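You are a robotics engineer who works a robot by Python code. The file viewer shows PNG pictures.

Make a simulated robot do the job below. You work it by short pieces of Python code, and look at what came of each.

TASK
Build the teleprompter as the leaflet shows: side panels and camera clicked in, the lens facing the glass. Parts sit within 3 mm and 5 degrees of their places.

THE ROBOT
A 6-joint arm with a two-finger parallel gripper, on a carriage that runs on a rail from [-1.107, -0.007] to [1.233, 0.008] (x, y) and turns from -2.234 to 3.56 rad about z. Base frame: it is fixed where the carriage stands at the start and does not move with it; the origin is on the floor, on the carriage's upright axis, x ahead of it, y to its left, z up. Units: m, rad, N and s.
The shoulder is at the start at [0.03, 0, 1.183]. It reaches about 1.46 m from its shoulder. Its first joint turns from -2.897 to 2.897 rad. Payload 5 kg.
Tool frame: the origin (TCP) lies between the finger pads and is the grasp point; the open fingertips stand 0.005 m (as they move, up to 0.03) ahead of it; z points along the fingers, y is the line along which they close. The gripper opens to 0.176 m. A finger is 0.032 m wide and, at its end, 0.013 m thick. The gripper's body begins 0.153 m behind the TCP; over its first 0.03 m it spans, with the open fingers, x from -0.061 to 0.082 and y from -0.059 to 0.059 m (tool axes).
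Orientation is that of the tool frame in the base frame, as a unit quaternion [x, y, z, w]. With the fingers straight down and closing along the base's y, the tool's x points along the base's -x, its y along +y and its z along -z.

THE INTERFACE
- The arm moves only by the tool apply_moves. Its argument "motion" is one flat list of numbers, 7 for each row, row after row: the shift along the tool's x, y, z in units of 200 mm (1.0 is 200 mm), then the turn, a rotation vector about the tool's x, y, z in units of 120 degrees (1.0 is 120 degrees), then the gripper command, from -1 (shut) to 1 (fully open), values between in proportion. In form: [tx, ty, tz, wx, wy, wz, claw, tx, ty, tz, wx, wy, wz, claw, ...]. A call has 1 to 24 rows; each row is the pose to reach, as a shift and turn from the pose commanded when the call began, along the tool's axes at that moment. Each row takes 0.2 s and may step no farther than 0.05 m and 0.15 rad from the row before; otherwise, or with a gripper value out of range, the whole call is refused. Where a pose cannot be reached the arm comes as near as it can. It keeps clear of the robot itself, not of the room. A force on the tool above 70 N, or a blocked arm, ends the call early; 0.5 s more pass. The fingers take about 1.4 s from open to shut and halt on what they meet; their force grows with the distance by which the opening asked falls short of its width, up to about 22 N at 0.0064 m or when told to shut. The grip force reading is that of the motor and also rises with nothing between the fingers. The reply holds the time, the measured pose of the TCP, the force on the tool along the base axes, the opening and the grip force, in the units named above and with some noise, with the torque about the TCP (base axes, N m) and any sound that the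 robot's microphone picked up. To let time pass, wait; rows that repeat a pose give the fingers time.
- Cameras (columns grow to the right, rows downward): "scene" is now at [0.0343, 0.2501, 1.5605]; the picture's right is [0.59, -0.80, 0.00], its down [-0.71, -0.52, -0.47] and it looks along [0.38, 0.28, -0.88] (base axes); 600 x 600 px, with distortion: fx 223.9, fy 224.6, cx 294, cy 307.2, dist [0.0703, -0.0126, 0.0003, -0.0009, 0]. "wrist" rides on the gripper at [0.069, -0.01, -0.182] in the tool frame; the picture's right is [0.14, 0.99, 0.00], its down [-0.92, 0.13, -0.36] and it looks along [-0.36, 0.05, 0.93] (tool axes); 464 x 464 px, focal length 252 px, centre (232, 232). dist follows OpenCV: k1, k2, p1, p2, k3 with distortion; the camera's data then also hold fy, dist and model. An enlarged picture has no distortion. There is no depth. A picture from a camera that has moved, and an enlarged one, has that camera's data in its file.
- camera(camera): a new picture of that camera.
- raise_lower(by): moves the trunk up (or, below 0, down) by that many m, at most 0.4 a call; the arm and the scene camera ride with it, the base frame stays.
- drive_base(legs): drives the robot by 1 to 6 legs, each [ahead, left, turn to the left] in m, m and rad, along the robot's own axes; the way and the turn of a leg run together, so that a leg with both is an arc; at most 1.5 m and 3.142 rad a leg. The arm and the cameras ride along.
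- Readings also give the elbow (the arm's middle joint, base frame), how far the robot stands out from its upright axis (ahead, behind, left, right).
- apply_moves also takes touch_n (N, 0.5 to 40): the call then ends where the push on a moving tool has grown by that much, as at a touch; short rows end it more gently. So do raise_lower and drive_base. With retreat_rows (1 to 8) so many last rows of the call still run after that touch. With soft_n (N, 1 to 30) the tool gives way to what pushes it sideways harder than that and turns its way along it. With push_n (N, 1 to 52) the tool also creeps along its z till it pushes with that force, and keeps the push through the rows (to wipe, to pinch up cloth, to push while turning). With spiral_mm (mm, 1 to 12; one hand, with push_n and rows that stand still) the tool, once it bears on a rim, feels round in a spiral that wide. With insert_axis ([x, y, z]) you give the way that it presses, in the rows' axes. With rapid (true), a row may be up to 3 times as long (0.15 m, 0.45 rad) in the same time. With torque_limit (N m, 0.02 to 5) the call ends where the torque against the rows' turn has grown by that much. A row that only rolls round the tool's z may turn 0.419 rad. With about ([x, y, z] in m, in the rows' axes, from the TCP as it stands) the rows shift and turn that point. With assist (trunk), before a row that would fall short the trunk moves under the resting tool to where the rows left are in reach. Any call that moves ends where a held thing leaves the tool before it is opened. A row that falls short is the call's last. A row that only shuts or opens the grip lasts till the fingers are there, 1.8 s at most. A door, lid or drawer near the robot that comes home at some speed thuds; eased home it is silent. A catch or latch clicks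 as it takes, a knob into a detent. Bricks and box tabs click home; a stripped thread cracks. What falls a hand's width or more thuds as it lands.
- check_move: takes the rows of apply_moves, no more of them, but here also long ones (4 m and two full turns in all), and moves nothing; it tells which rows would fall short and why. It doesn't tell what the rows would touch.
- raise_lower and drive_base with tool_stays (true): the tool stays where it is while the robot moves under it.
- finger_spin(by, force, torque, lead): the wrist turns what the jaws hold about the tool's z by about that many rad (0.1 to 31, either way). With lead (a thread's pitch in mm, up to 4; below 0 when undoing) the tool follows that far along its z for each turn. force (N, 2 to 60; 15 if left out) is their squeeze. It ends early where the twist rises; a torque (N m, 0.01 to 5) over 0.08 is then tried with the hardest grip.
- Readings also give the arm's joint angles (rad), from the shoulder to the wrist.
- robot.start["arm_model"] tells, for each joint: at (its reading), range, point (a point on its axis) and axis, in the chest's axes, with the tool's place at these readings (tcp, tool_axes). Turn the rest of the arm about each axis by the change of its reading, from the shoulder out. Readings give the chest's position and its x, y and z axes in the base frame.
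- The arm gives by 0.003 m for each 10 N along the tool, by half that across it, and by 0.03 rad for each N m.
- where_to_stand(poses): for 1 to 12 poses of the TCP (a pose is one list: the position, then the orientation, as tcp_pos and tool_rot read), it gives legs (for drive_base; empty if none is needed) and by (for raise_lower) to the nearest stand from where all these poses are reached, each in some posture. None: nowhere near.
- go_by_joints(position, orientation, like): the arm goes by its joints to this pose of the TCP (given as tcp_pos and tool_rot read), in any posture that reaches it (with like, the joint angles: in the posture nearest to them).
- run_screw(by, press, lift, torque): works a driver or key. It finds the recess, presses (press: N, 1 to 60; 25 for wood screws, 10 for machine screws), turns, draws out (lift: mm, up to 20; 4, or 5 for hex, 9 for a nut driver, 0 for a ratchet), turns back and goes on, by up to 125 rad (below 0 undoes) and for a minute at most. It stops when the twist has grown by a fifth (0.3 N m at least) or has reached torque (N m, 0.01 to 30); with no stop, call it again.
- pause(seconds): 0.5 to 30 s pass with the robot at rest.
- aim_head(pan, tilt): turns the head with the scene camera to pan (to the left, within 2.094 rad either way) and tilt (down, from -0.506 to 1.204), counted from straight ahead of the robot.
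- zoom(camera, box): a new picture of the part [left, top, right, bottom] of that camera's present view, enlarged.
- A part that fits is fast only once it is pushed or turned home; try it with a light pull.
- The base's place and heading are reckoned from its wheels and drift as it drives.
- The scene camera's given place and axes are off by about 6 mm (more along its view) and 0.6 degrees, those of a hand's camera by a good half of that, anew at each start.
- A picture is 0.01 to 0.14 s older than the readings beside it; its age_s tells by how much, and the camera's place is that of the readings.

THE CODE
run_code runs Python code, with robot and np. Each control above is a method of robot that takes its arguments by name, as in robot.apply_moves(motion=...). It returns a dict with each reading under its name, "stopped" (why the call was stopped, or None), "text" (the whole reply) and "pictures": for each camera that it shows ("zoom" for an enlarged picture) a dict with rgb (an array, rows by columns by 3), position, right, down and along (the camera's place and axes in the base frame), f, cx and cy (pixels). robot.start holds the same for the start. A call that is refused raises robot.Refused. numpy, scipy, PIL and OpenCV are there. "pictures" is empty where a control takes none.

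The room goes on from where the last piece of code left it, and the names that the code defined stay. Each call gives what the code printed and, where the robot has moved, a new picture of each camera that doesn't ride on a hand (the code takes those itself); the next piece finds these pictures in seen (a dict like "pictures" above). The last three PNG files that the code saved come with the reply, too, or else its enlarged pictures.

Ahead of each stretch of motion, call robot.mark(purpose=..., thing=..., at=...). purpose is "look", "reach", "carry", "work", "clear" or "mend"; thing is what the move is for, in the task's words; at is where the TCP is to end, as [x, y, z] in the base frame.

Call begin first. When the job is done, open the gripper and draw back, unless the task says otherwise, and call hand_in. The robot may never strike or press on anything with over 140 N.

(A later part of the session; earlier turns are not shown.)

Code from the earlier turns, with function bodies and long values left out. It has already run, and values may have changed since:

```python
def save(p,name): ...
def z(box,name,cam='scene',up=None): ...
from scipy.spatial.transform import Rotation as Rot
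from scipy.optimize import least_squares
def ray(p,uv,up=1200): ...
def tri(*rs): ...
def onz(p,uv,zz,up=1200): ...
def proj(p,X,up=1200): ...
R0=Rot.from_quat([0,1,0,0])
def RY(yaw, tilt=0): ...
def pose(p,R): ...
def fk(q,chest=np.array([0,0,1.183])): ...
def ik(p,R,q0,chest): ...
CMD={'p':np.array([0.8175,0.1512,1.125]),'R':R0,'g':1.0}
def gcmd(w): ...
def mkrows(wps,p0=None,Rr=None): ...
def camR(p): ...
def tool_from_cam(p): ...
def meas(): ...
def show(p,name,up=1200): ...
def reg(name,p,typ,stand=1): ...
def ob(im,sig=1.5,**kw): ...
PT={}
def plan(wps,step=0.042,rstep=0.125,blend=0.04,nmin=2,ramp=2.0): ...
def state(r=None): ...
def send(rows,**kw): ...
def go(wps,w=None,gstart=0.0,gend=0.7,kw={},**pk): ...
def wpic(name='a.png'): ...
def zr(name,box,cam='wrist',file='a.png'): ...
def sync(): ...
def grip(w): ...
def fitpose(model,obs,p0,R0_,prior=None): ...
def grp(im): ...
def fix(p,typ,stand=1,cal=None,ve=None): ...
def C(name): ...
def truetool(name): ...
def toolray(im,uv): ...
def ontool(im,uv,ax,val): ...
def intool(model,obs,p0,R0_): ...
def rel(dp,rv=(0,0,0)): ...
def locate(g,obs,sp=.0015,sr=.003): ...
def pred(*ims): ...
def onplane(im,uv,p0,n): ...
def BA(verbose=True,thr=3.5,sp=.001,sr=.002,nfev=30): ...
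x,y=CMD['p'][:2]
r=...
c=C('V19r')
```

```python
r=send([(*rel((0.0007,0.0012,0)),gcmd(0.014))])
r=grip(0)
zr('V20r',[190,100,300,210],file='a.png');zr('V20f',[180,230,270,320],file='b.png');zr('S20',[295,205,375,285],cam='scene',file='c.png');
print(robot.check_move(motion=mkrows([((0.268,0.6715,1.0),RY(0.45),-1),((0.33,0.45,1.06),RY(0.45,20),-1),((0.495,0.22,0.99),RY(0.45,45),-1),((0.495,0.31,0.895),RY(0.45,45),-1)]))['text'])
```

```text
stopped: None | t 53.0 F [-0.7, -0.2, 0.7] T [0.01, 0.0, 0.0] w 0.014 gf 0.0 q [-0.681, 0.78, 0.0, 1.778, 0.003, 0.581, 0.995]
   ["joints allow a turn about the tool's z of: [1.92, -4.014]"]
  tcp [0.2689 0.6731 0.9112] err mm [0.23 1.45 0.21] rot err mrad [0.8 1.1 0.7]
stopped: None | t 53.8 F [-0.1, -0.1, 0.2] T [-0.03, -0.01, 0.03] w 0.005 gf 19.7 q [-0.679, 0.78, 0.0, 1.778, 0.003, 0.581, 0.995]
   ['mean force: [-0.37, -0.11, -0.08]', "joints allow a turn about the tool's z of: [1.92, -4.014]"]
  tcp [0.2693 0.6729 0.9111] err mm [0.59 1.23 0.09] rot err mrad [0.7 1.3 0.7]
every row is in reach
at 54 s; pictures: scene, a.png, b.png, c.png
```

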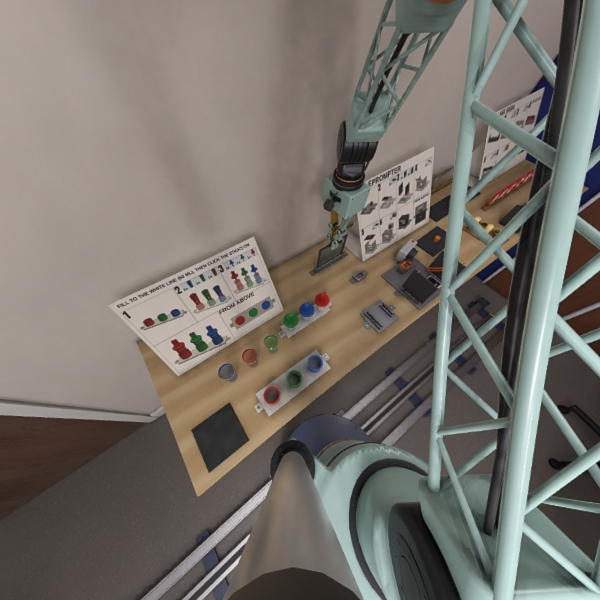

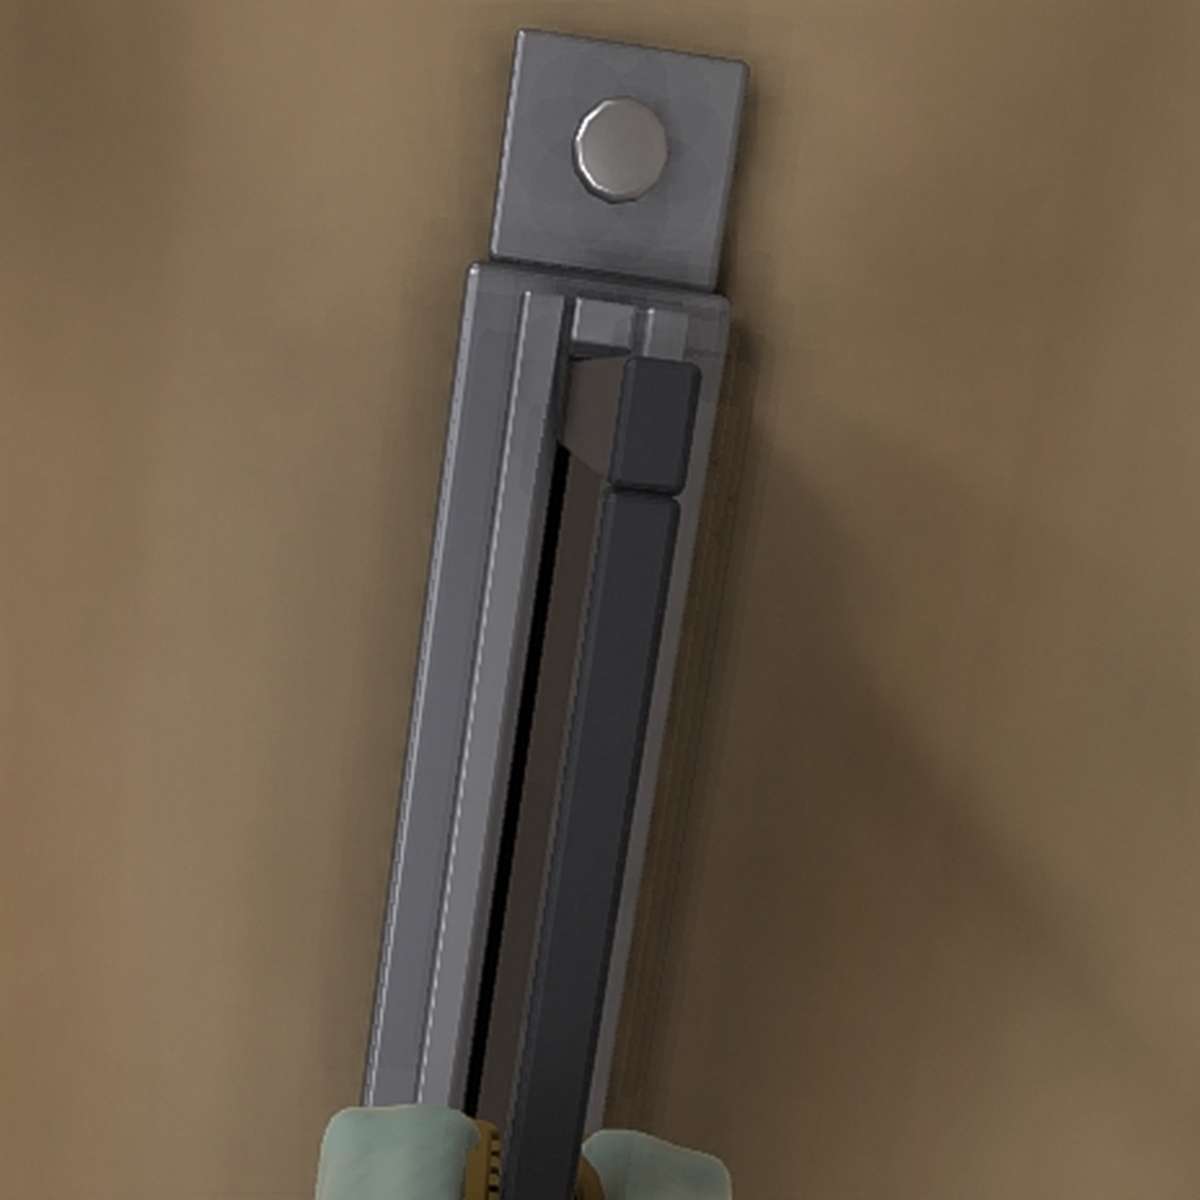

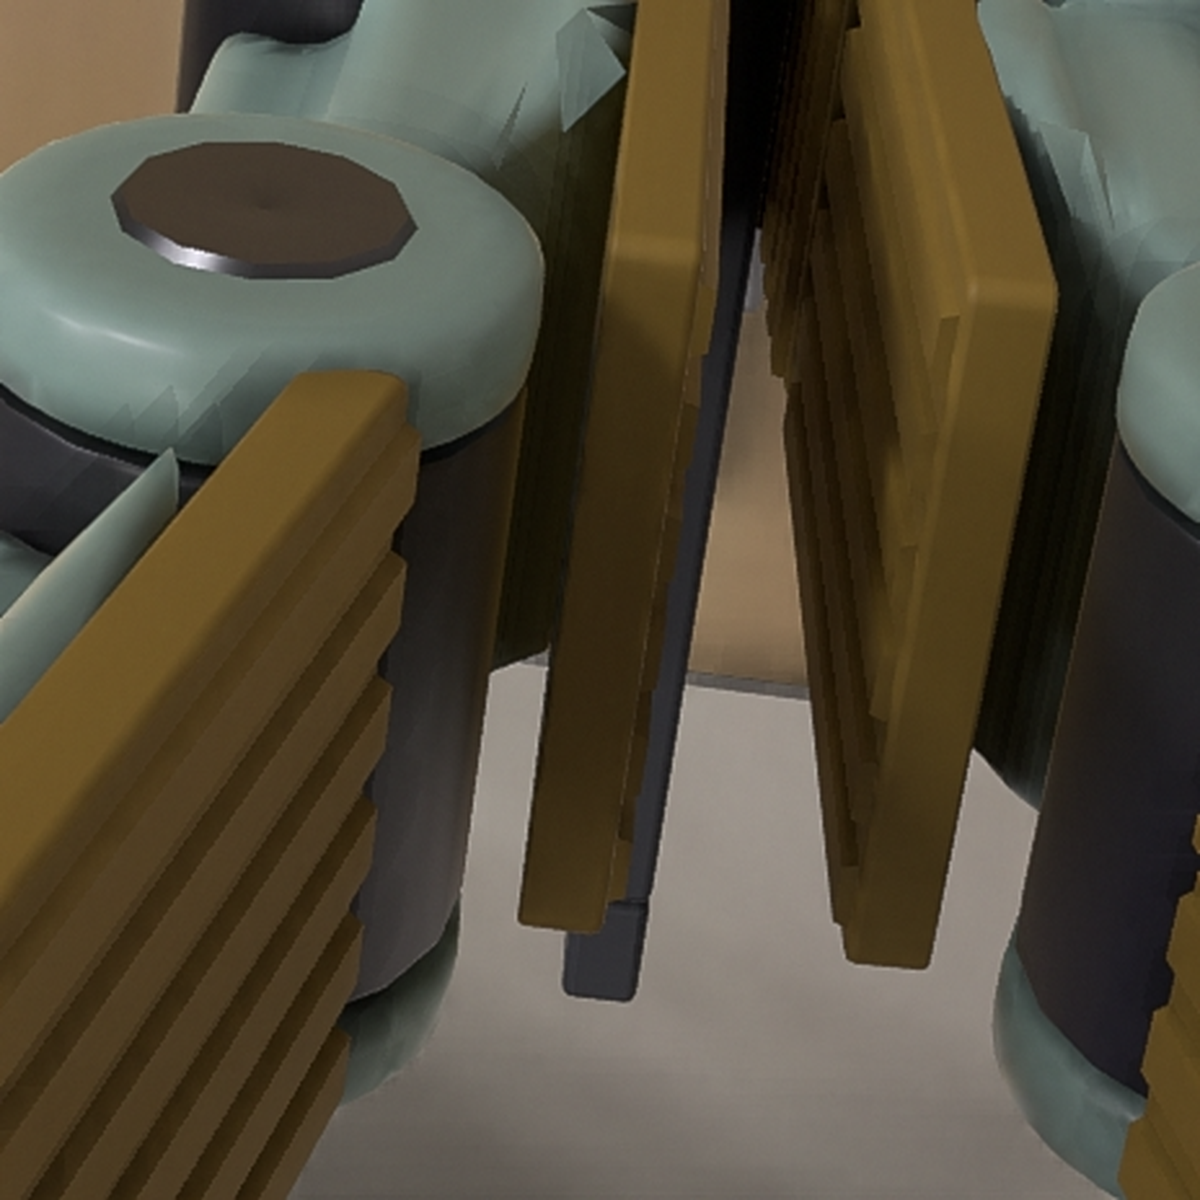

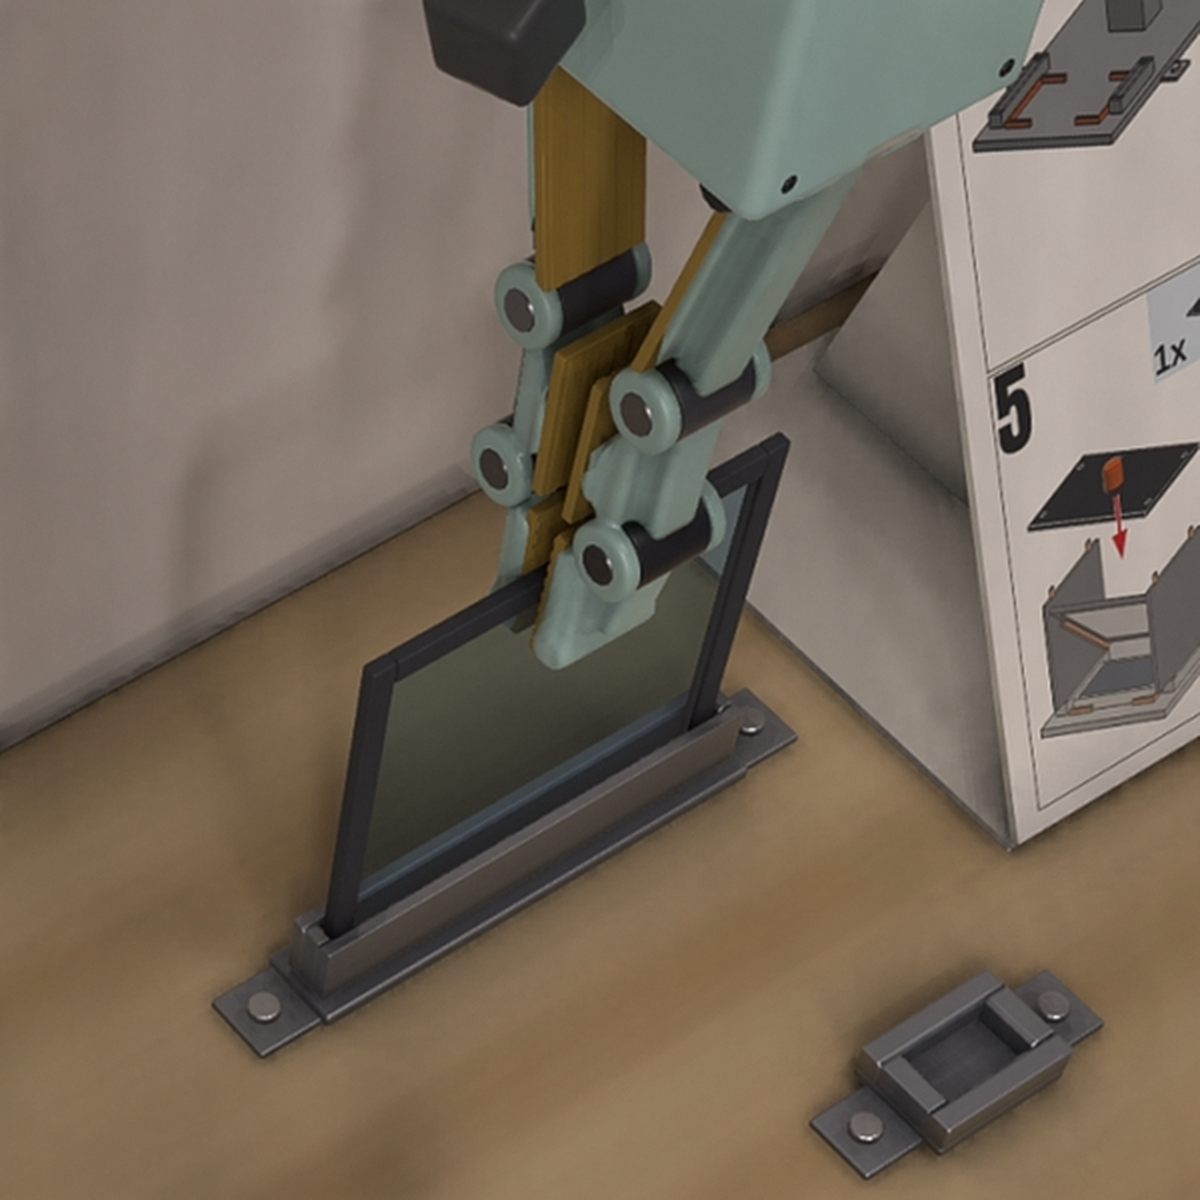

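```python
O=np.array([0.4953,0.3541,0.9033]);RA=Rot.from_euler('z',0.5,degrees=True)
def RT(t): return RA*Rot.from_euler('x',t,degrees=True)*R0
zd=RT(45).apply([0,0,1]);mouth=O+RA.apply([0,-0.05,-0.0025]);GL=0.124
pre=mouth-zd*(0.015+GL);print(pre)
x,y=CMD['p'][:2]
wps=[((x,y,0.97),CMD['R']),((0.29,0.51,1.055),RT(10)),((0.44,0.24,1.06),RT(41)),(pre-zd*0.03,RT(45)),(pre,RT(45))]
rows=plan(wps,step=0.038,blend=0.03,ramp=3);print(len(rows))
pts=np.array([[sx*.071*f,0,zz] for sx in(-1,1) for f in (0,.5,1) for zz in(0,.06,.125)])
def boxd(P,lo,hi): return np.linalg.norm(np.maximum(0,np.maximum(np.array(lo)-P,P-np.array(hi))),axis=1).min()
print([round(1000*min(boxd(p+R.apply(pts),(0.417,0.304,.78),(0.573,0.405,.913)),boxd(p+R.apply(pts),(0.39,0.6,.78),(0.82,0.8,1.1)))) for p,R in rows])
print(robot.check_move(motion=mkrows([(p,R,-1) for p,R in rows]))['text'])
robot.mark(purpose='carry',thing='glass',at=[float(v) for v in pre])
r=send([(p,R,-1.0) for p,R in rows]);print(r['tcp_pos'])
wpic()
zr('V21r',[190,100,300,210],file='b.png');zr('S21',[405,240,495,330],cam='scene',file='c.png');
```

```text
[0.4966 0.2058 0.9991]
20
[50, 50, 49, 44, 40, 43, 61, 83, 97, 70, 49, 36, 38, 43, 48, 47, 35, 30, 15, 9]
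every row is in reach
stopped: None | t 58.2 F [0.0, 0.2, -1.2] T [-0.04, 0.06, 0.02] w 0.005 gf 18.8 q [0.382, 0.675, 0.0, 2.107, 1.18, 0.859, -1.093]
   ["joints allow a turn about the tool's z of: [4.014, -1.92]"]
  tcp [0.4965 0.2073 1.0005] err mm [-0.07  1.48  1.38] rot err mrad [-7.3 -3.7 -3.9]
[0.4958, 0.2056, 0.9996]
at 58 s; pictures: scene, a.png, b.png, c.png
```

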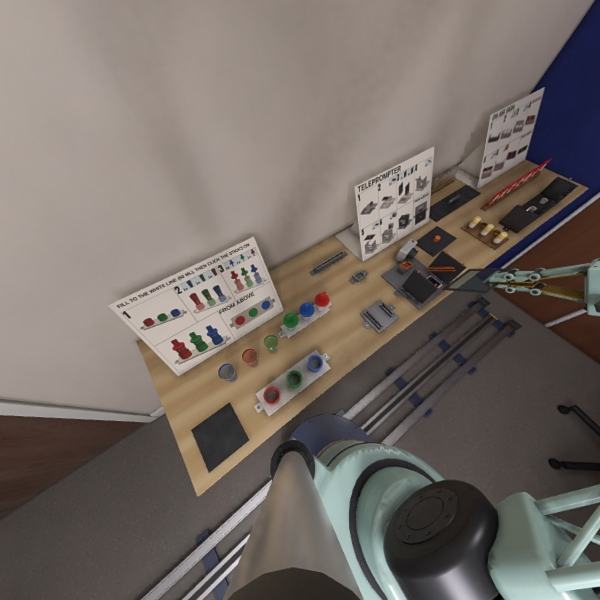

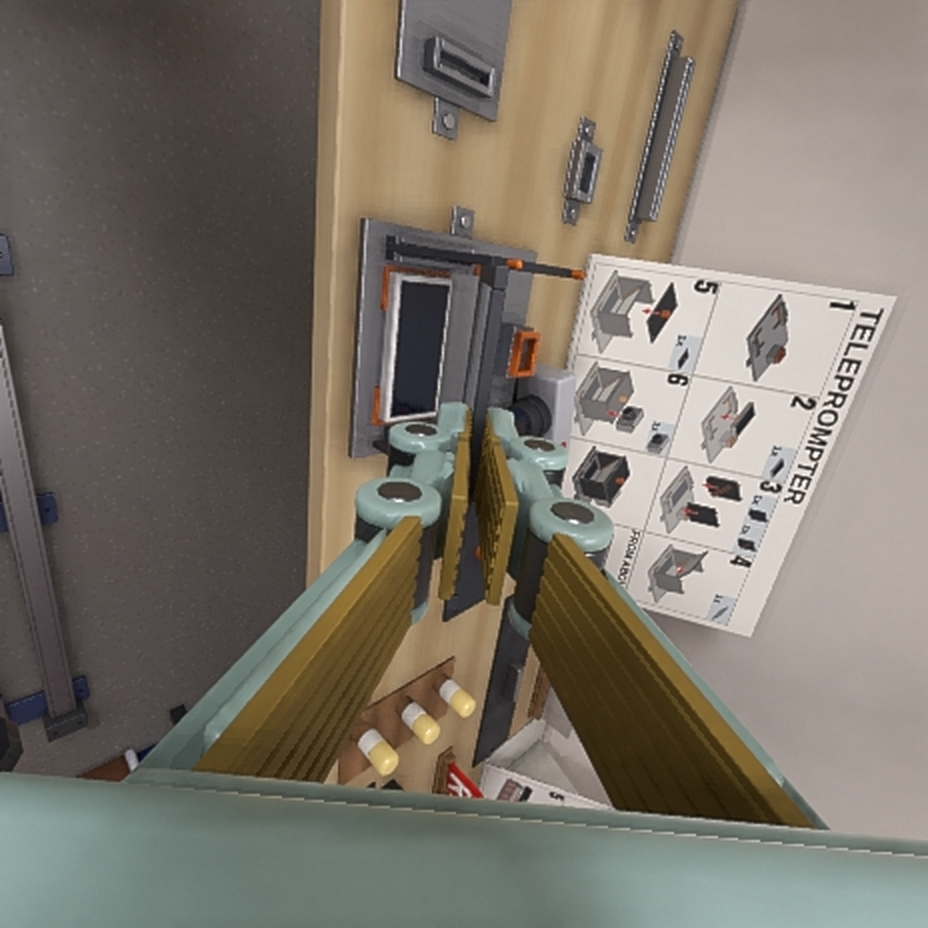

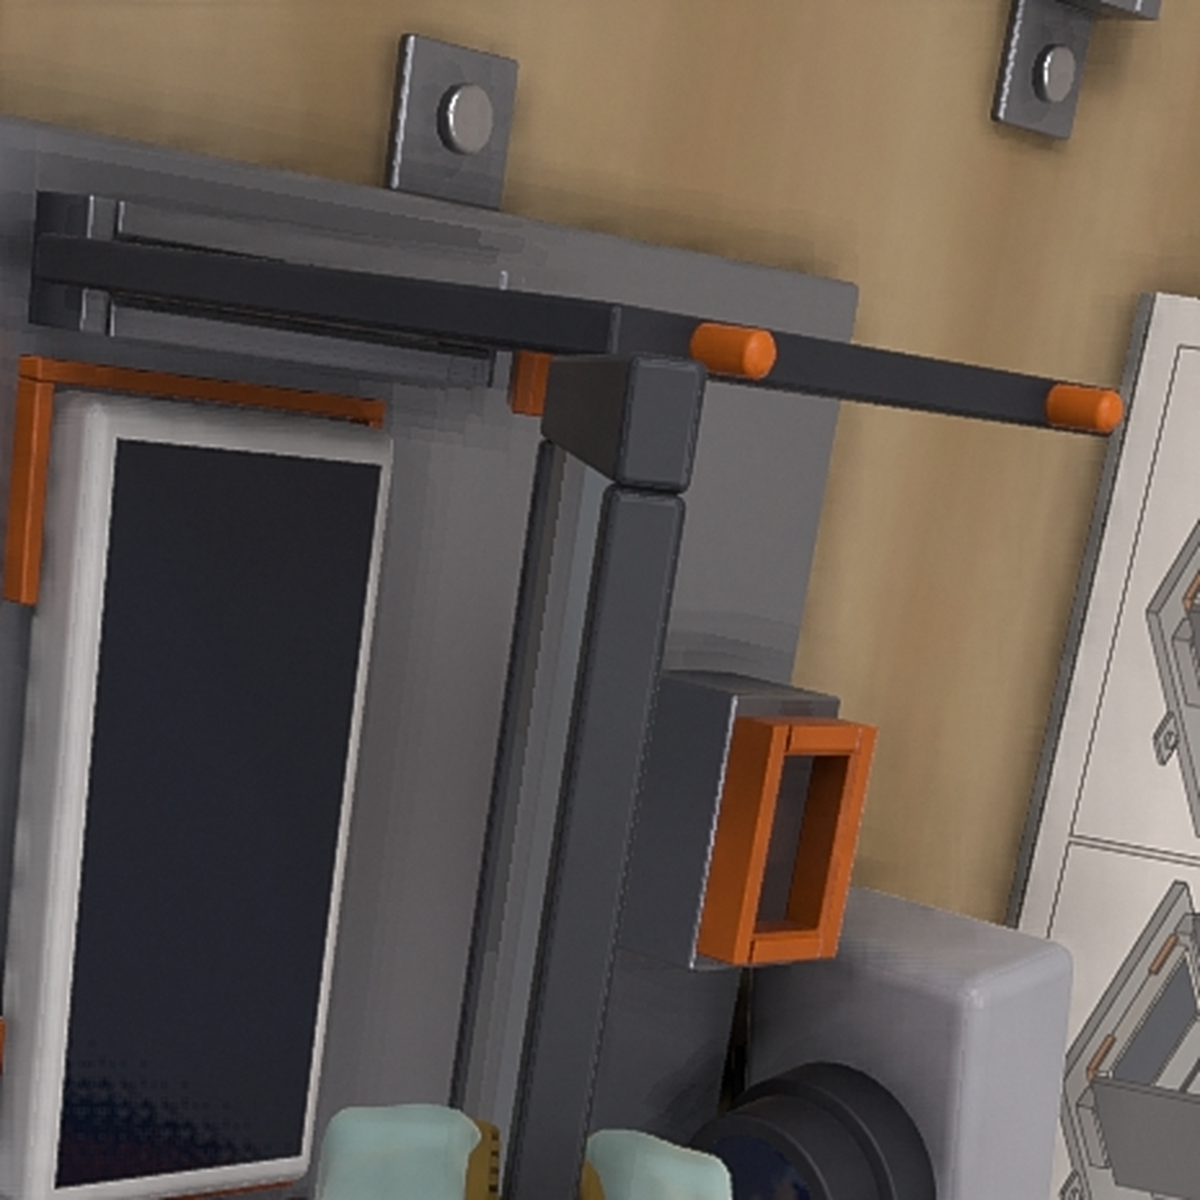

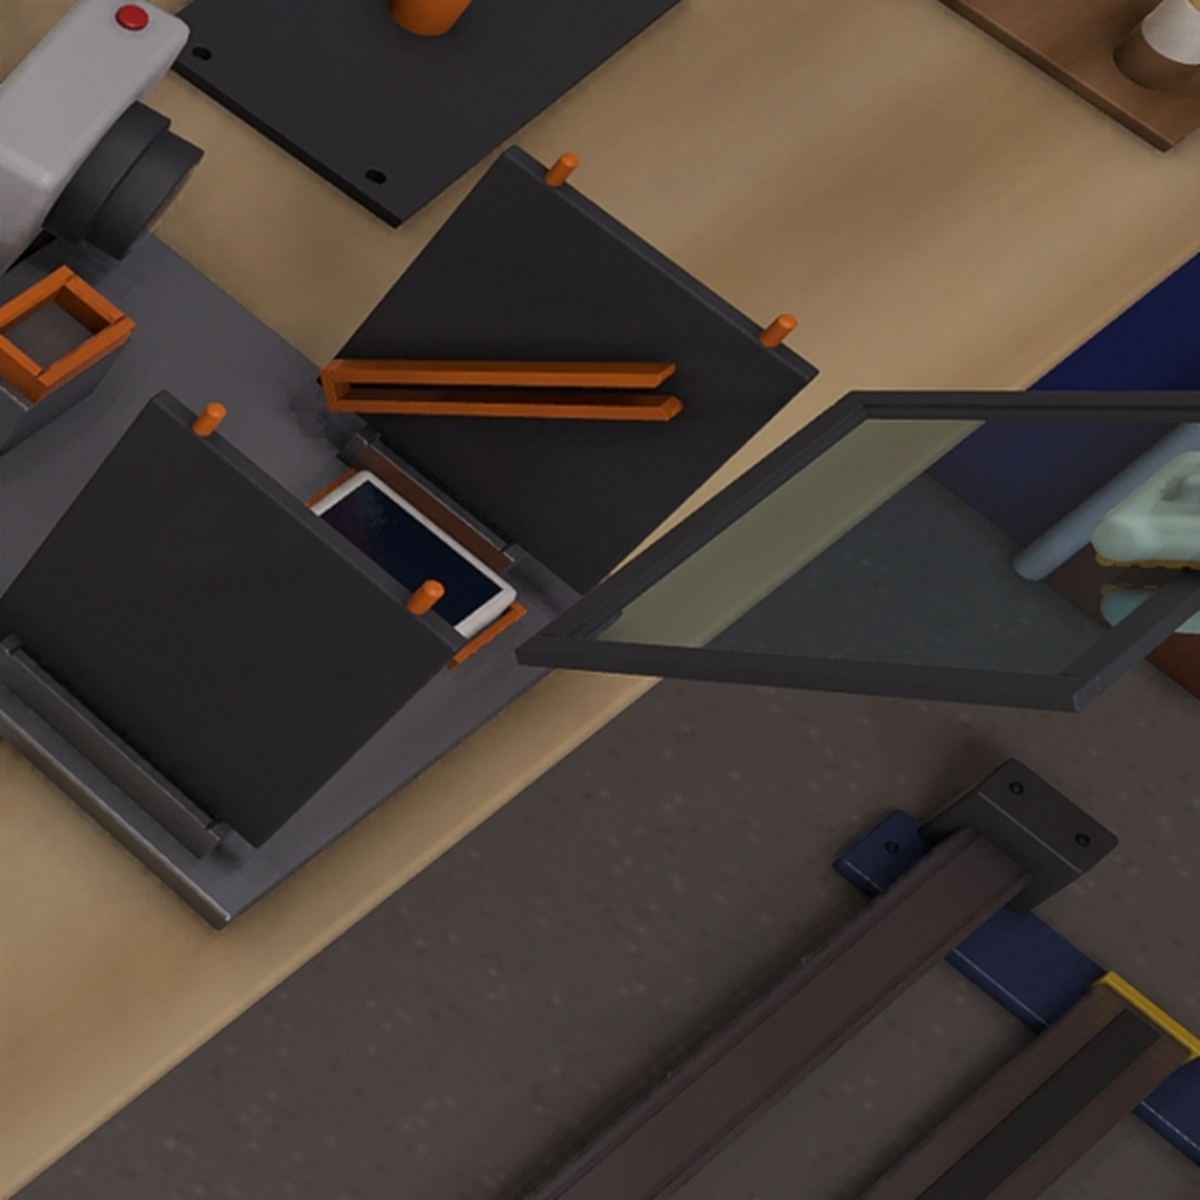

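```python
zr('S21b',[428,238,528,338],cam='scene',file='a.png');zr('V21a',[165,5,365,205],file='b.png');zr('V21b',[165,170,325,330],file='c.png')
pred('S21','S21b','V21a','V21b','V21r')
```

```text
S21  bFL=(229,918) bFR=(621,612) btn=(131,16) kL1=(324,759) kL2=(157,615) kR1=(453,661) kR2=(287,521) lc1=(401,220) lc2=(146,37) lh1=(375,176) lh2=(201,53) pRf=(72,808) ph1=(782,300) ph2=(678,188) ph3=(1046,208) ph4=(939,101) sR=(378,385) kLa=(255,818) kLb=(82,665) kRa=(526,610) kRb=(351,469) oC1=(47,387) oC3=(136,325) oC4=(63,264) oL1=(217,838) oL3=(255,810) oL4=(35,616) oR1=(511,560) oR2=(355,433) oR3=(546,534) oR4=(389,408) Rfi=(96,873) Rfo=(111,861) Mbi=(503,152) Mbo=(514,143) Mfi=(806,380) Mfo=(818,371) qRb=(570,159) qRf=(786,320)
S21b  bFR=(304,572) kL1=(35,706) kR1=(152,617) kR2=(1,491) lc1=(105,218) lc3=(367,8) lh1=(81,178) ph1=(450,290) ph2=(356,189) ph3=(689,207) ph4=(592,110) sR=(84,367) kRa=(218,571) kRb=(59,443) oR1=(205,526) oR2=(63,411) oR3=(236,502) oR4=(94,388) Mbi=(198,156) Mbo=(207,149) Mfi=(472,362) Mfo=(483,354) qRb=(258,163) qRf=(454,309)
V21a  bBL=(615,724) bFL=(101,622) cs1=(774,359) cs2=(726,607) gs1=(1042,101) gs2=(908,667) kL1=(157,898) kL2=(337,908) kR1=(139,1126) kR2=(312,1115) pRb=(902,158) pRf=(710,4) rsR=(350,328) sL=(401,630) kLa=(163,762) kLb=(354,787) oC1=(569,965) oC2=(627,966) oC3=(546,1096) oC4=(603,1093) oL1=(193,674) oL2=(430,716) oL3=(187,747) oL4=(422,780) Rbi=(902,175) Rbo=(895,206) Rbot=(242,70)
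V21b  bFR=(75,439) btn=(869,394) kR1=(174,171) kR2=(390,156) knob=(605,815) lc1=(470,601) lc2=(700,518) lc3=(422,1057) lc4=(634,936) lh1=(508,613) lh2=(663,555) lh3=(462,1015) lh4=(606,934) ph1=(203,905) ph2=(338,887) sR=(394,421) kRa=(160,315) kRb=(380,284) oC3=(683,133) oC4=(754,129) oR1=(227,336) oR2=(417,308) oR3=(221,404) oR4=(410,370) Mbi=(798,462) Mbo=(795,484) Mfi=(477,550) Mfo=(473,577) qRb=(785,501) qRf=(560,567)
V21r  bBL=(846,281) cs2=(1047,68) kL1=(13,596) kL2=(340,614) kR2=(295,990) sL=(457,110) kLa=(24,350) kLb=(370,395) kRb=(279,1177) oC1=(762,719) oC2=(867,721) oC3=(721,957) oC4=(824,951) oL1=(78,189) oL2=(510,266) oL3=(67,322) oL4=(495,382)
at 58 s; pictures: a.png, b.png, c.png
```

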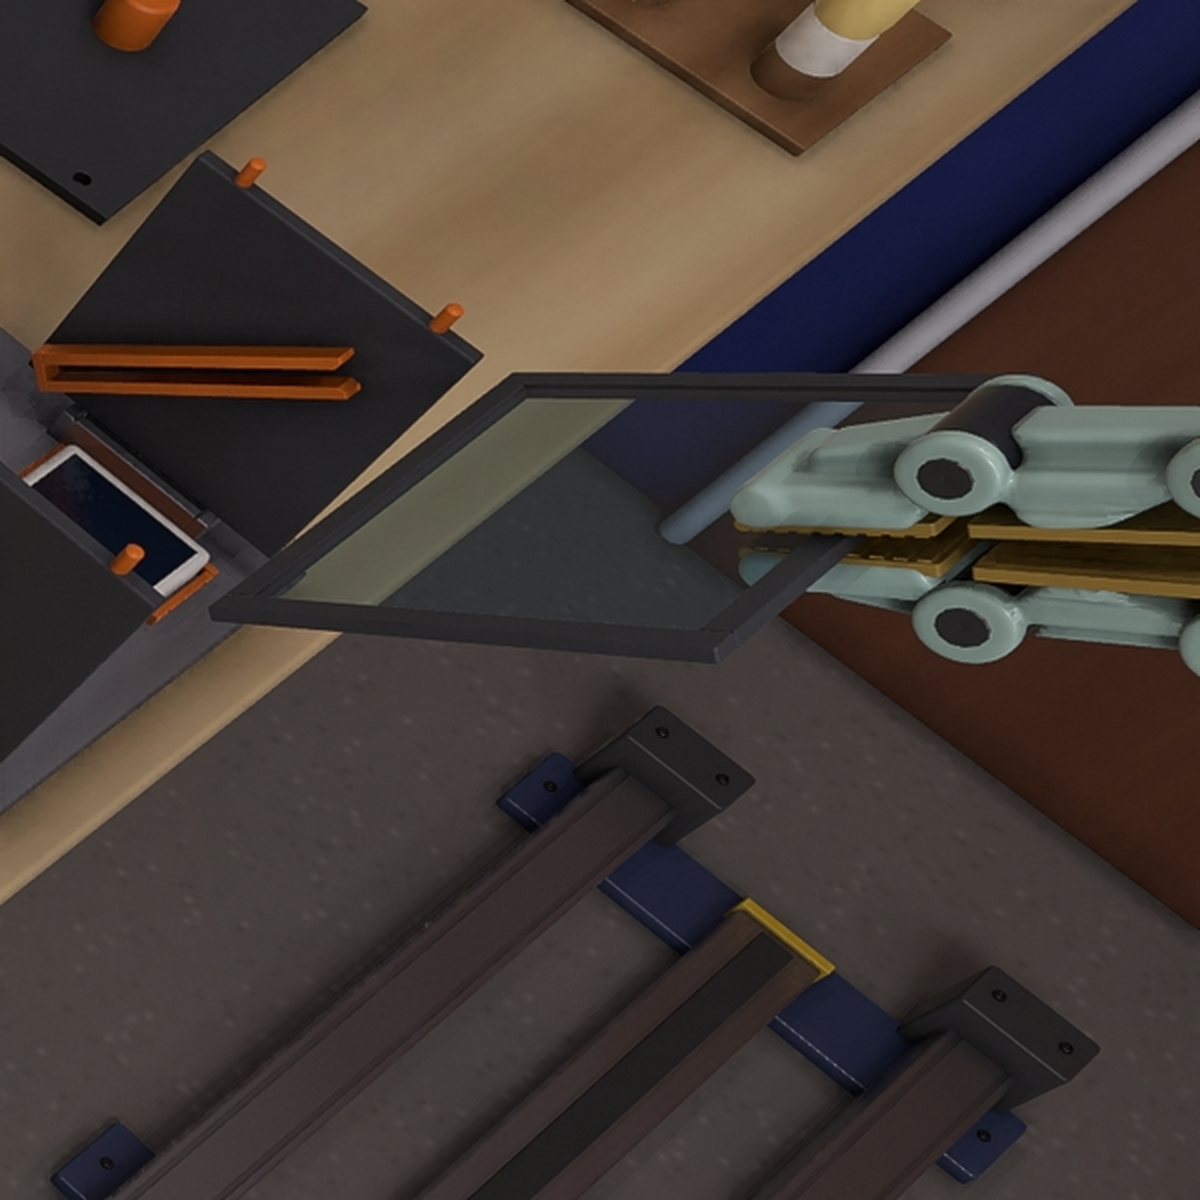

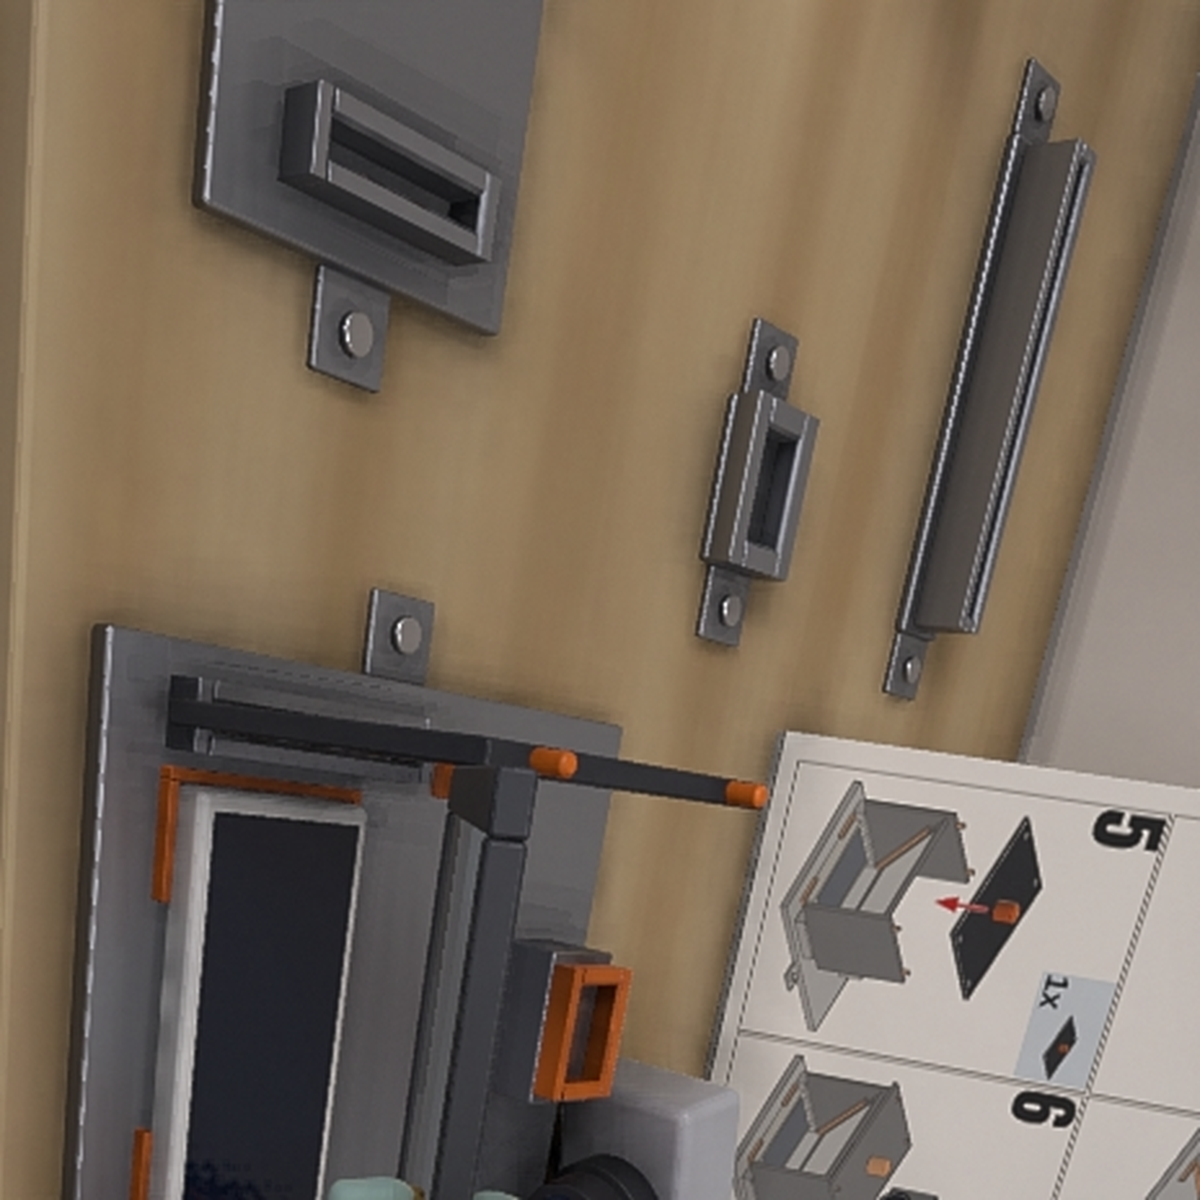

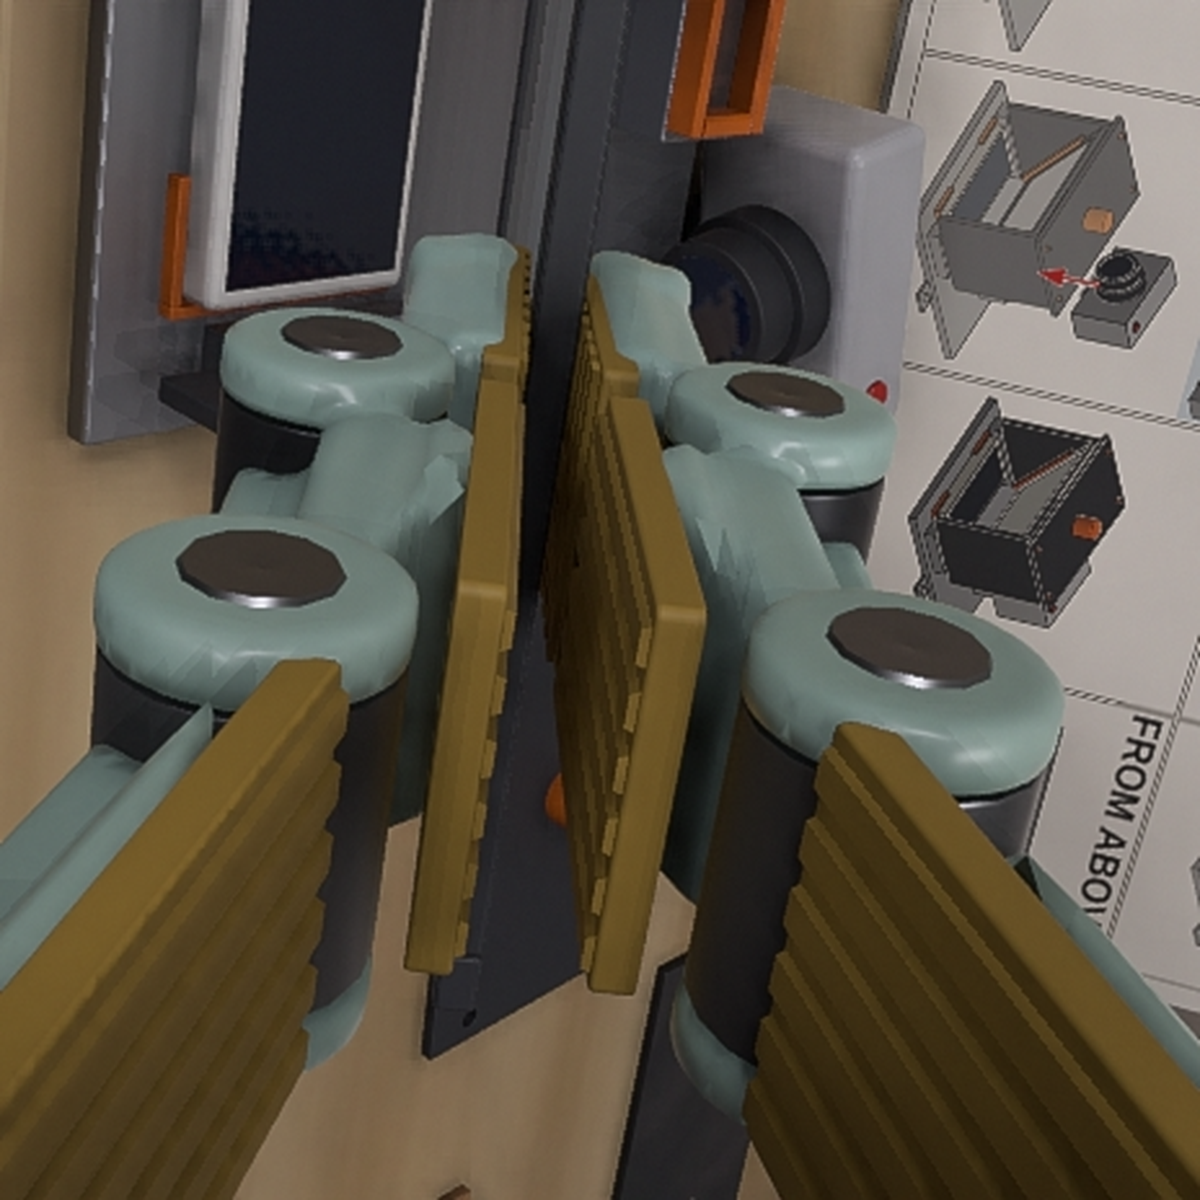

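```python
ob('V21a',bBL=(621,728),bFL=(108,626),cs1=(779,362),cs2=(731,610),gs1=(1047,103),gs2=(912,669),rsR=(357,333),sL=(407,635),kL1=(163,901),kLa=(169,766),kR1=(145,1130),oC2=(633,969),oC4=(608,1095))
ob('V21r',bBL=(858,287),cs2=(1057,73),sL=(468,118),kL1=(24,602),kLa=(36,356),oC1=(773,724),oC2=(878,726),oC3=(733,962),oC4=(835,957),qLf=(762,353),qLb=(1112,410),Nfo=(615,306),Nfi=(611,353),sig=2)
ob('V21b',bFR=(82,443),kR1=(181,175),kRa=(167,319))
ob('S21',bFL=(229,919),btn=(131,17),lh1=(375,177),lh2=(201,53),kRa=(527,610),oC3=(136,325),oC4=(63,265),Mbo=(514,144),Mfo=(819,371),Mfi=(807,381),qRb=(570,160),qRf=(787,321),qLf=(434,587),qLb=(217,410),Nfo=(455,662),
   eRu=(321,370),eRl=(330,410),mRl=(668,420))
ob('S21b',lh1=(82,179),Mbo=(208,150),Mfo=(484,355),qRb=(259,164),qRf=(455,310),qLf=(135,551),kRa=(219,571),lc3=(368,9))
ob('S18',qLf=(923,629),qLb=(662,415))
ob('S15',eRu=(309,427),eRl=(327,499),mRl=(934,516),sig=2)
ob('V18a',eRu=(455,527),eRl=(471,478),mRl=(271,197),sig=2.5)
ob('V17a',eRu=(484,503),eRl=(496,457),mRl=(322,184),sig=2.5)
ob('V18r',qLf=(586,465),qLb=(487,1153),Nfi=(580,282),Nfo=(637,291),bFL=(683,133),kLa=(468,231),kL1=(242,210),rsR=(1089,660),sig=2)
BA('q|M|N|eR|mR',thr=6)
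def A(p): return RA.inv().apply(np.array(p)-O)
def SN(p): a=A(p);return np.array([a[...,0],(a[...,1]-a[...,2])/2**.5,(a[...,1]+a[...,2])/2**.5]).T
for n in ['qLf','qLb','qRf','qRb','Nfo','Nfi','Mfo','Mfi','eRu','eRl','mRl']: print(n,A(PT[n]),SN(PT[n]))
print(truetool('V21r')[0],(truetool('V21r')[1]*RT(45).inv()).as_rotvec(degrees=True))
```

```text
rms 0.6363880202304263 last step 3.846461804896757e-06 {'w': array([-2.26, -1.55,  1.  , -1.5 , -1.62,  2.65]), 's': array([ 0.14,  9.7 , -3.44,  4.21,  8.04,  3.22]), 'odo': array([-0.11,  0.27, -0.61]), 'f': array([ 15.7 ,   0.9 ,   3.99, -38.35])} {0.0801: np.float64(0.0238523865069932), 0.0297: np.float64(0.02363693728772872)} extra [ 0.5012 -0.657 ]
V1 [ 1.5  0.   0.5 -1.2 -0.6  0.6]; V10 [ 0.4 -0.  -0.1  0.1  1.2  0.8]; V12 [-0.7  1.9  0.6 -0.5 -0.2 -1.3]; V17 [ 0.7  0.3  0.2 -0.1 -0.2  0.7]; V18 [-0.7  1.3  0.8  2.2  0.9  1.2]; V19 [ 0.  -0.7  0.2 -1.1 -1.  -0.3]; V2 [ 0.7  0.5  0.   1.3 -0.4 -1.2]; V21 [-0.6 -0.5 -1.1 -0.9  0.   0.1]; V3 [-0.4 -0.9  0.1  0.2  0.2 -0. ]; V4 [-0.7 -1.1 -0.3  0.3  0.2 -0.3]; V7 [ 0.3 -1.   0.2  0.2 -0.8  0.4]; W [ 0.1  0.7 -0.3 -0.  -0.3 -0.7]; 
  res ('S0base', 'oL1', array([6.1682, 1.358 ]))
  res ('S0base', 'oC1', array([3.5464, 5.4251]))
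  res ('S1base', 'oR2', array([ 0.8306, -7.1002]))
  res ('S1base', 'oC1', array([ 7.9213, -0.4629]))
  res ('S21', 'Nfo', array([-0.4578, -9.8767]))
Mbi [0.567  0.4041 0.9043] [0.5 0.4 0.9]
Mbo [0.5721 0.4045 0.9042] [0.5 0.4 0.9]
Mfi [0.5673 0.3054 0.9043] [0.5 0.4 0.9]
Mfo [0.5727 0.3053 0.9043] [0.5 0.4 0.9]
Nfi [0.423  0.304  0.9042] [0.4 0.4 0.9]
Nfo [0.4179 0.3041 0.9035] [0.4 0.4 0.8]
eRl [0.5597 0.3941 0.8027] [0.8 0.5 1.1]
eRu [0.5594 0.4037 0.8123] [0.8 0.5 1.1]
mRl [0.5601 0.3225 0.8738] [0.7 0.4 1.1]
qLb [0.4196 0.3889 0.9129] [0.4 0.4 0.8]
qLf [0.4206 0.3186 0.9128] [0.4 0.4 0.8]
qRb [0.5702 0.3898 0.9123] [0.5 0.4 0.8]
qRf [0.5707 0.3199 0.9123] [0.5 0.4 0.9]
qLf [-0.0751 -0.0348  0.0095] [-0.0751 -0.0313 -0.0179]
qLb [-0.0754  0.0354  0.0096] [-0.0754  0.0183  0.0318]
qRf [ 0.0751 -0.0348  0.009 ] [ 0.0751 -0.031  -0.0183]
qRb [0.0752 0.035  0.009 ] [0.0752 0.0184 0.0312]
Nfo [-0.0778 -0.0494  0.0002] [-0.0778 -0.0351 -0.0347]
Nfi [-0.0727 -0.0495  0.0009] [-0.0727 -0.0356 -0.0343]
Mfo [ 0.077  -0.0495  0.001 ] [ 0.077  -0.0357 -0.0343]
Mfi [ 0.0716 -0.0494  0.001 ] [ 0.0716 -0.0356 -0.0342]
eRu [ 0.0646  0.0491 -0.091 ] [ 0.0646  0.0991 -0.0297]
eRl [ 0.0647  0.0395 -0.1006] [ 0.0647  0.099  -0.0432]
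mRl [ 0.0645 -0.0322 -0.0295] [ 0.0645 -0.0019 -0.0436]
[0.496  0.2068 0.9994] [-0.4682 -0.2133 -0.2176]
at 58 s; pictures: none, as the robot has not moved
```

```python
def fitglass(obs,x0=None):
    cs={o[0]:C(o[0]) for o in obs};tp,tR=truetool([o[0] for o in obs if o[0][0]=='V'][0])
    def pt(x,m):
        Rr=tR*Rot.from_rotvec(x[3:6]);return tp+tR.apply(x[:3])+Rr.apply([m[0]*x[6],m[1]*x[7],m[2]*x[8]])
    def f(x):
        return np.r_[np.concatenate([(proj(cs[im],pt(x,m))-uv)/sg for im,m,uv,sg in obs]),(x[6]-.071)/.0004,(x[7]-.0024)/.0002,(x[8]-.121)/.002]
    s=least_squares(f,np.array([0,0,.003,0,0,0,.071,.0024,.121]),x_scale=.001);x=s.x
    print('res',s.fun.round(1));print('in tool',(1000*x).round(2))
    for nm,m in [('top L',(1,0,0)),('top R',(-1,0,0)),('bot L',(1,0,1)),('bot R',(-1,0,1))]: print(nm,(1000*SN(pt(x,m))).round(2))
    return x,tp,tR
GOBS=[('V21r',(1,-1,0),(628,355),2),('V21r',(1,1,0),(706,362),2),('V21r',(1,-1,1),(551,357),2),('V21b',(-1,-1,0),(436,1009),4),
('S21',(1,1,1),(518,645),2),('S21',(1,-1,1),(518,663),2),('S21',(1,-1,0),(1076,712),2),('S21',(1,1,0),(1081,695),3),('S21',(-1,1,1),(853,391),2),
('S21b',(1,1,1),(212,603),2),('S21b',(1,-1,1),(212,619),2),('S21b',(1,-1,0),(716,663),2),('S21b',(-1,1,1),(514,373),2)]
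GOBS=[o for o in GOBS if o[0]!='V21b']
gx,tp,tR=fitglass(GOBS)
print('far top corners in tool',ontool('V20f',(562,996),2,gx[2]),ontool('V20f',(633,1003),2,gx[2]),'near',ontool('V20r',(625,355),2,gx[2]),ontool('V20r',(702,364),2,gx[2]))
# left rail's under edge
o,d=ray(C('V21r'),(512,413));a0=SN(o);a1=SN(o+d);t=(-0.001-a0[1])/(a1[1]-a0[1]);print('left rail lower outer tip',1000*(a0+t*(a1-a0)))
o,d=ray(C('V21r'),(518,351));a0=SN(o);a1=SN(o+d);t=(-0.001-a0[1])/(a1[1]-a0[1]);print('left rail lower outer wall',1000*(a0+t*(a1-a0)))
zr('V21z',[222,118,270,166],file='a.png');
```

```text
res [ 0.5 -0.9  0.1  1.5  1.2  0.7 -0.8  1.4  1.   0.8  0.5  1.5 -2.3  0.2  0.2 -0.  -1.3  1.1  0.4  0.7  0.5  1.5  0.2 -0.2 -0.5  0.1  0.9]
in tool [  0.7   -0.49   2.02   6.24   0.12   3.9   70.81   2.43 122.85]
top L [ -72.11 -169.71  -36.4 ]
top R [  69.52 -170.44  -36.96]
bot L [-71.48 -46.88 -38.17]
bot R [ 70.15 -47.61 -38.74]
far top corners in tool [-0.0705 -0.0026  0.002 ] [-0.0704  0.0021  0.002 ] near [ 0.0714 -0.0029  0.002 ] [0.0715 0.0019 0.002 ]
left rail lower outer tip [-64.9123  -1.     -43.5703]
left rail lower outer wall [-71.8504  -1.     -43.8481]
at 58 s; pictures: a.png
```

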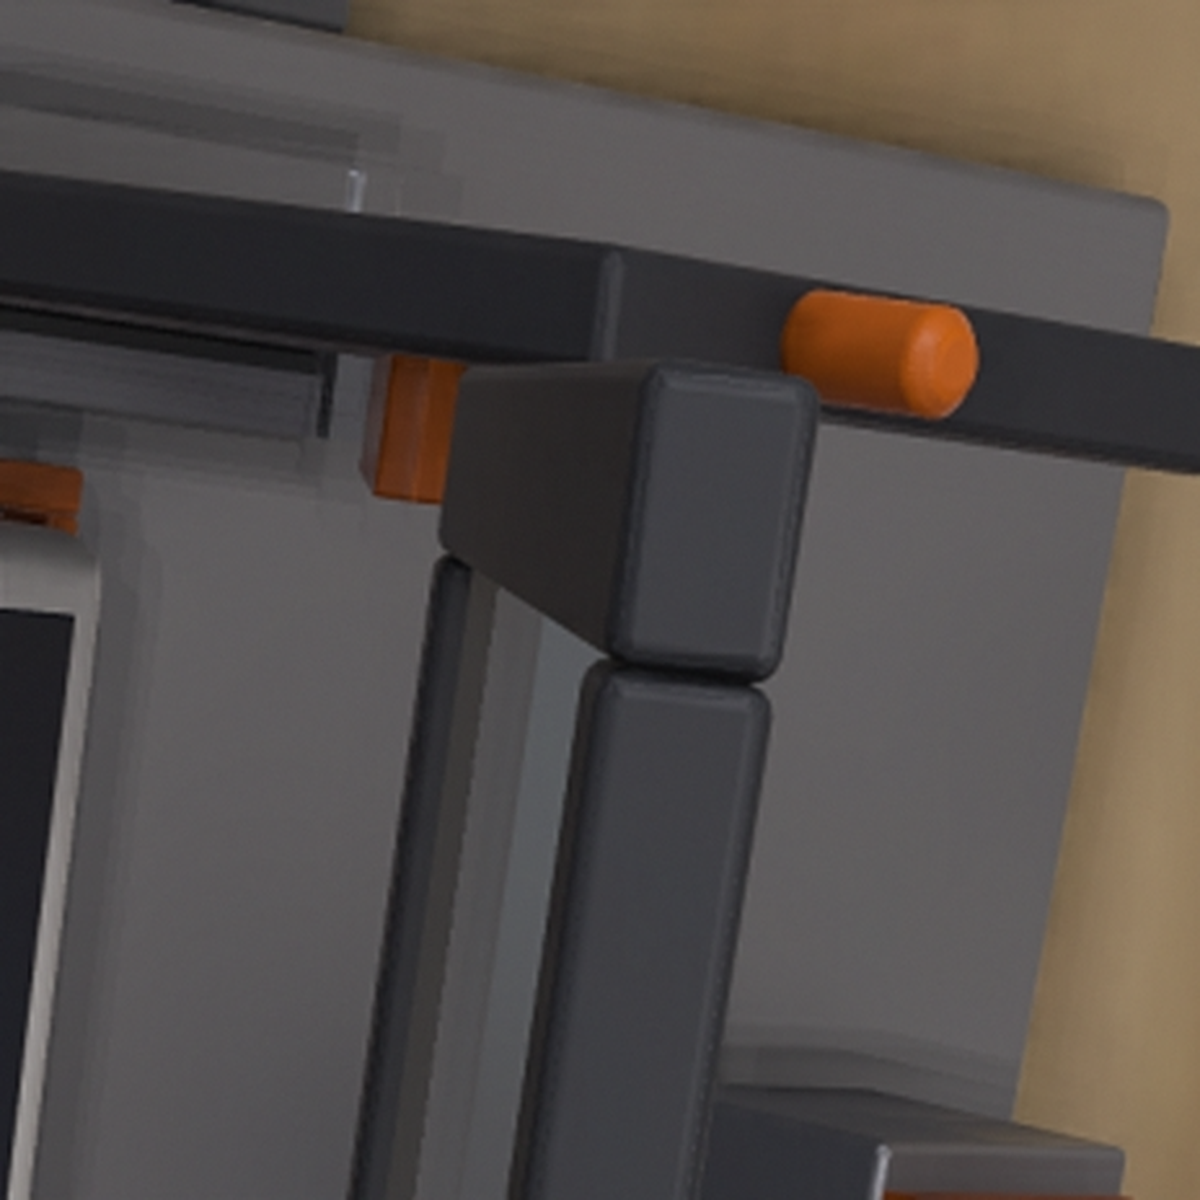

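```python
ex=RA.apply([1,0,0]);es=RA.apply([0,.70711,-.70711]);en=RA.apply([0,.70711,.70711])
def corr(dx_top,dn_top,dx_bot,dn_bot,twist=0,Lg=.1228):
    """wanted shifts of the glass's top and bottom centre -> tcp shift, rotvec"""
    want=((dx_bot-dx_top)*ex+(dn_bot-dn_top)*en)/Lg
    rv=np.cross(es,want)+twist*es
    return dx_top*ex+dn_top*en-np.cross(rv,es*0.002),rv
dp,dr=corr(0.0013,0.0001,0.00067,0.00185,0)
tw=np.cross(es,ex)@en;print(dp,dr,tw)   # +twist moves the right edge along tw*en
dr=dr+es*tw*0.001
robot.mark(purpose='work',thing='glass',at=[float(v) for v in pre+es*0.143])
ss=[0.003,0.006,0.009,0.013,0.018,0.023,0.028,0.033,0.037,0.039]
rows=[(*rel(dp*min(1,k/2)+es*s,dr*min(1,k/2)),-1.0) for k,s in enumerate(ss,1)]
r=send(rows,touch_n=3);print(r['tcp_pos'])
zr('V22r',[190,100,300,210],file='a.png');zr('S22',[405,240,505,340],cam='scene',file='c.png');zr('V22a',[160,0,370,210],file='b.png')
pred('V22r','V22a')
```

```text
[0.0013 0.0001 0.0001] [0.0142 0.0038 0.0036] -1.0000091041999999
stopped: None | t 60.6 F [-0.1, 0.5, -1.0] T [-0.02, -0.02, -0.01] w 0.005 gf 19.3 q [0.346, 0.728, 0.0, 2.103, 1.251, 0.853, -1.152]
   ["joints allow a turn about the tool's z of: [4.014, -1.745]"]
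  tcp [0.4992 0.2358 0.9726] err mm [1.5  2.35 1.05] rot err mrad [-0.7 -0.6  0.6]
[0.4979, 0.2333, 0.9705]
V22r  bBL=(836,273) cs2=(1047,48) kL2=(295,630) kR2=(246,1041) sL=(420,80) kLb=(327,390) oC1=(753,745) oC2=(864,746) oC3=(709,1001) oC4=(817,994) oL1=(3,155) oL2=(480,249) oL4=(463,377) Nfi=(595,321) Nfo=(599,263) qLb=(1147,393) qLf=(766,322)
V22a  bBL=(610,715) bFL=(74,597) cs1=(769,343) cs2=(720,596) gs1=(1031,90) gs2=(896,662) kL1=(136,891) kL2=(326,902) kR1=(119,1131) kR2=(301,1117) pRb=(930,100) rsR=(338,292) sL=(391,613) kLa=(142,747) kLb=(343,776) oC1=(566,962) oC2=(624,962) oC3=(543,1096) oC4=(600,1092) oL1=(173,653) oL2=(423,702) oL3=(167,731) oL4=(414,769) Rbi=(926,123) Rbo=(919,157) Rbot=(223,1) Nfi=(483,740) Nfo=(485,709) qLb=(772,777) qLf=(573,740)
at 61 s; pictures: scene, a.png, c.png, b.png
```

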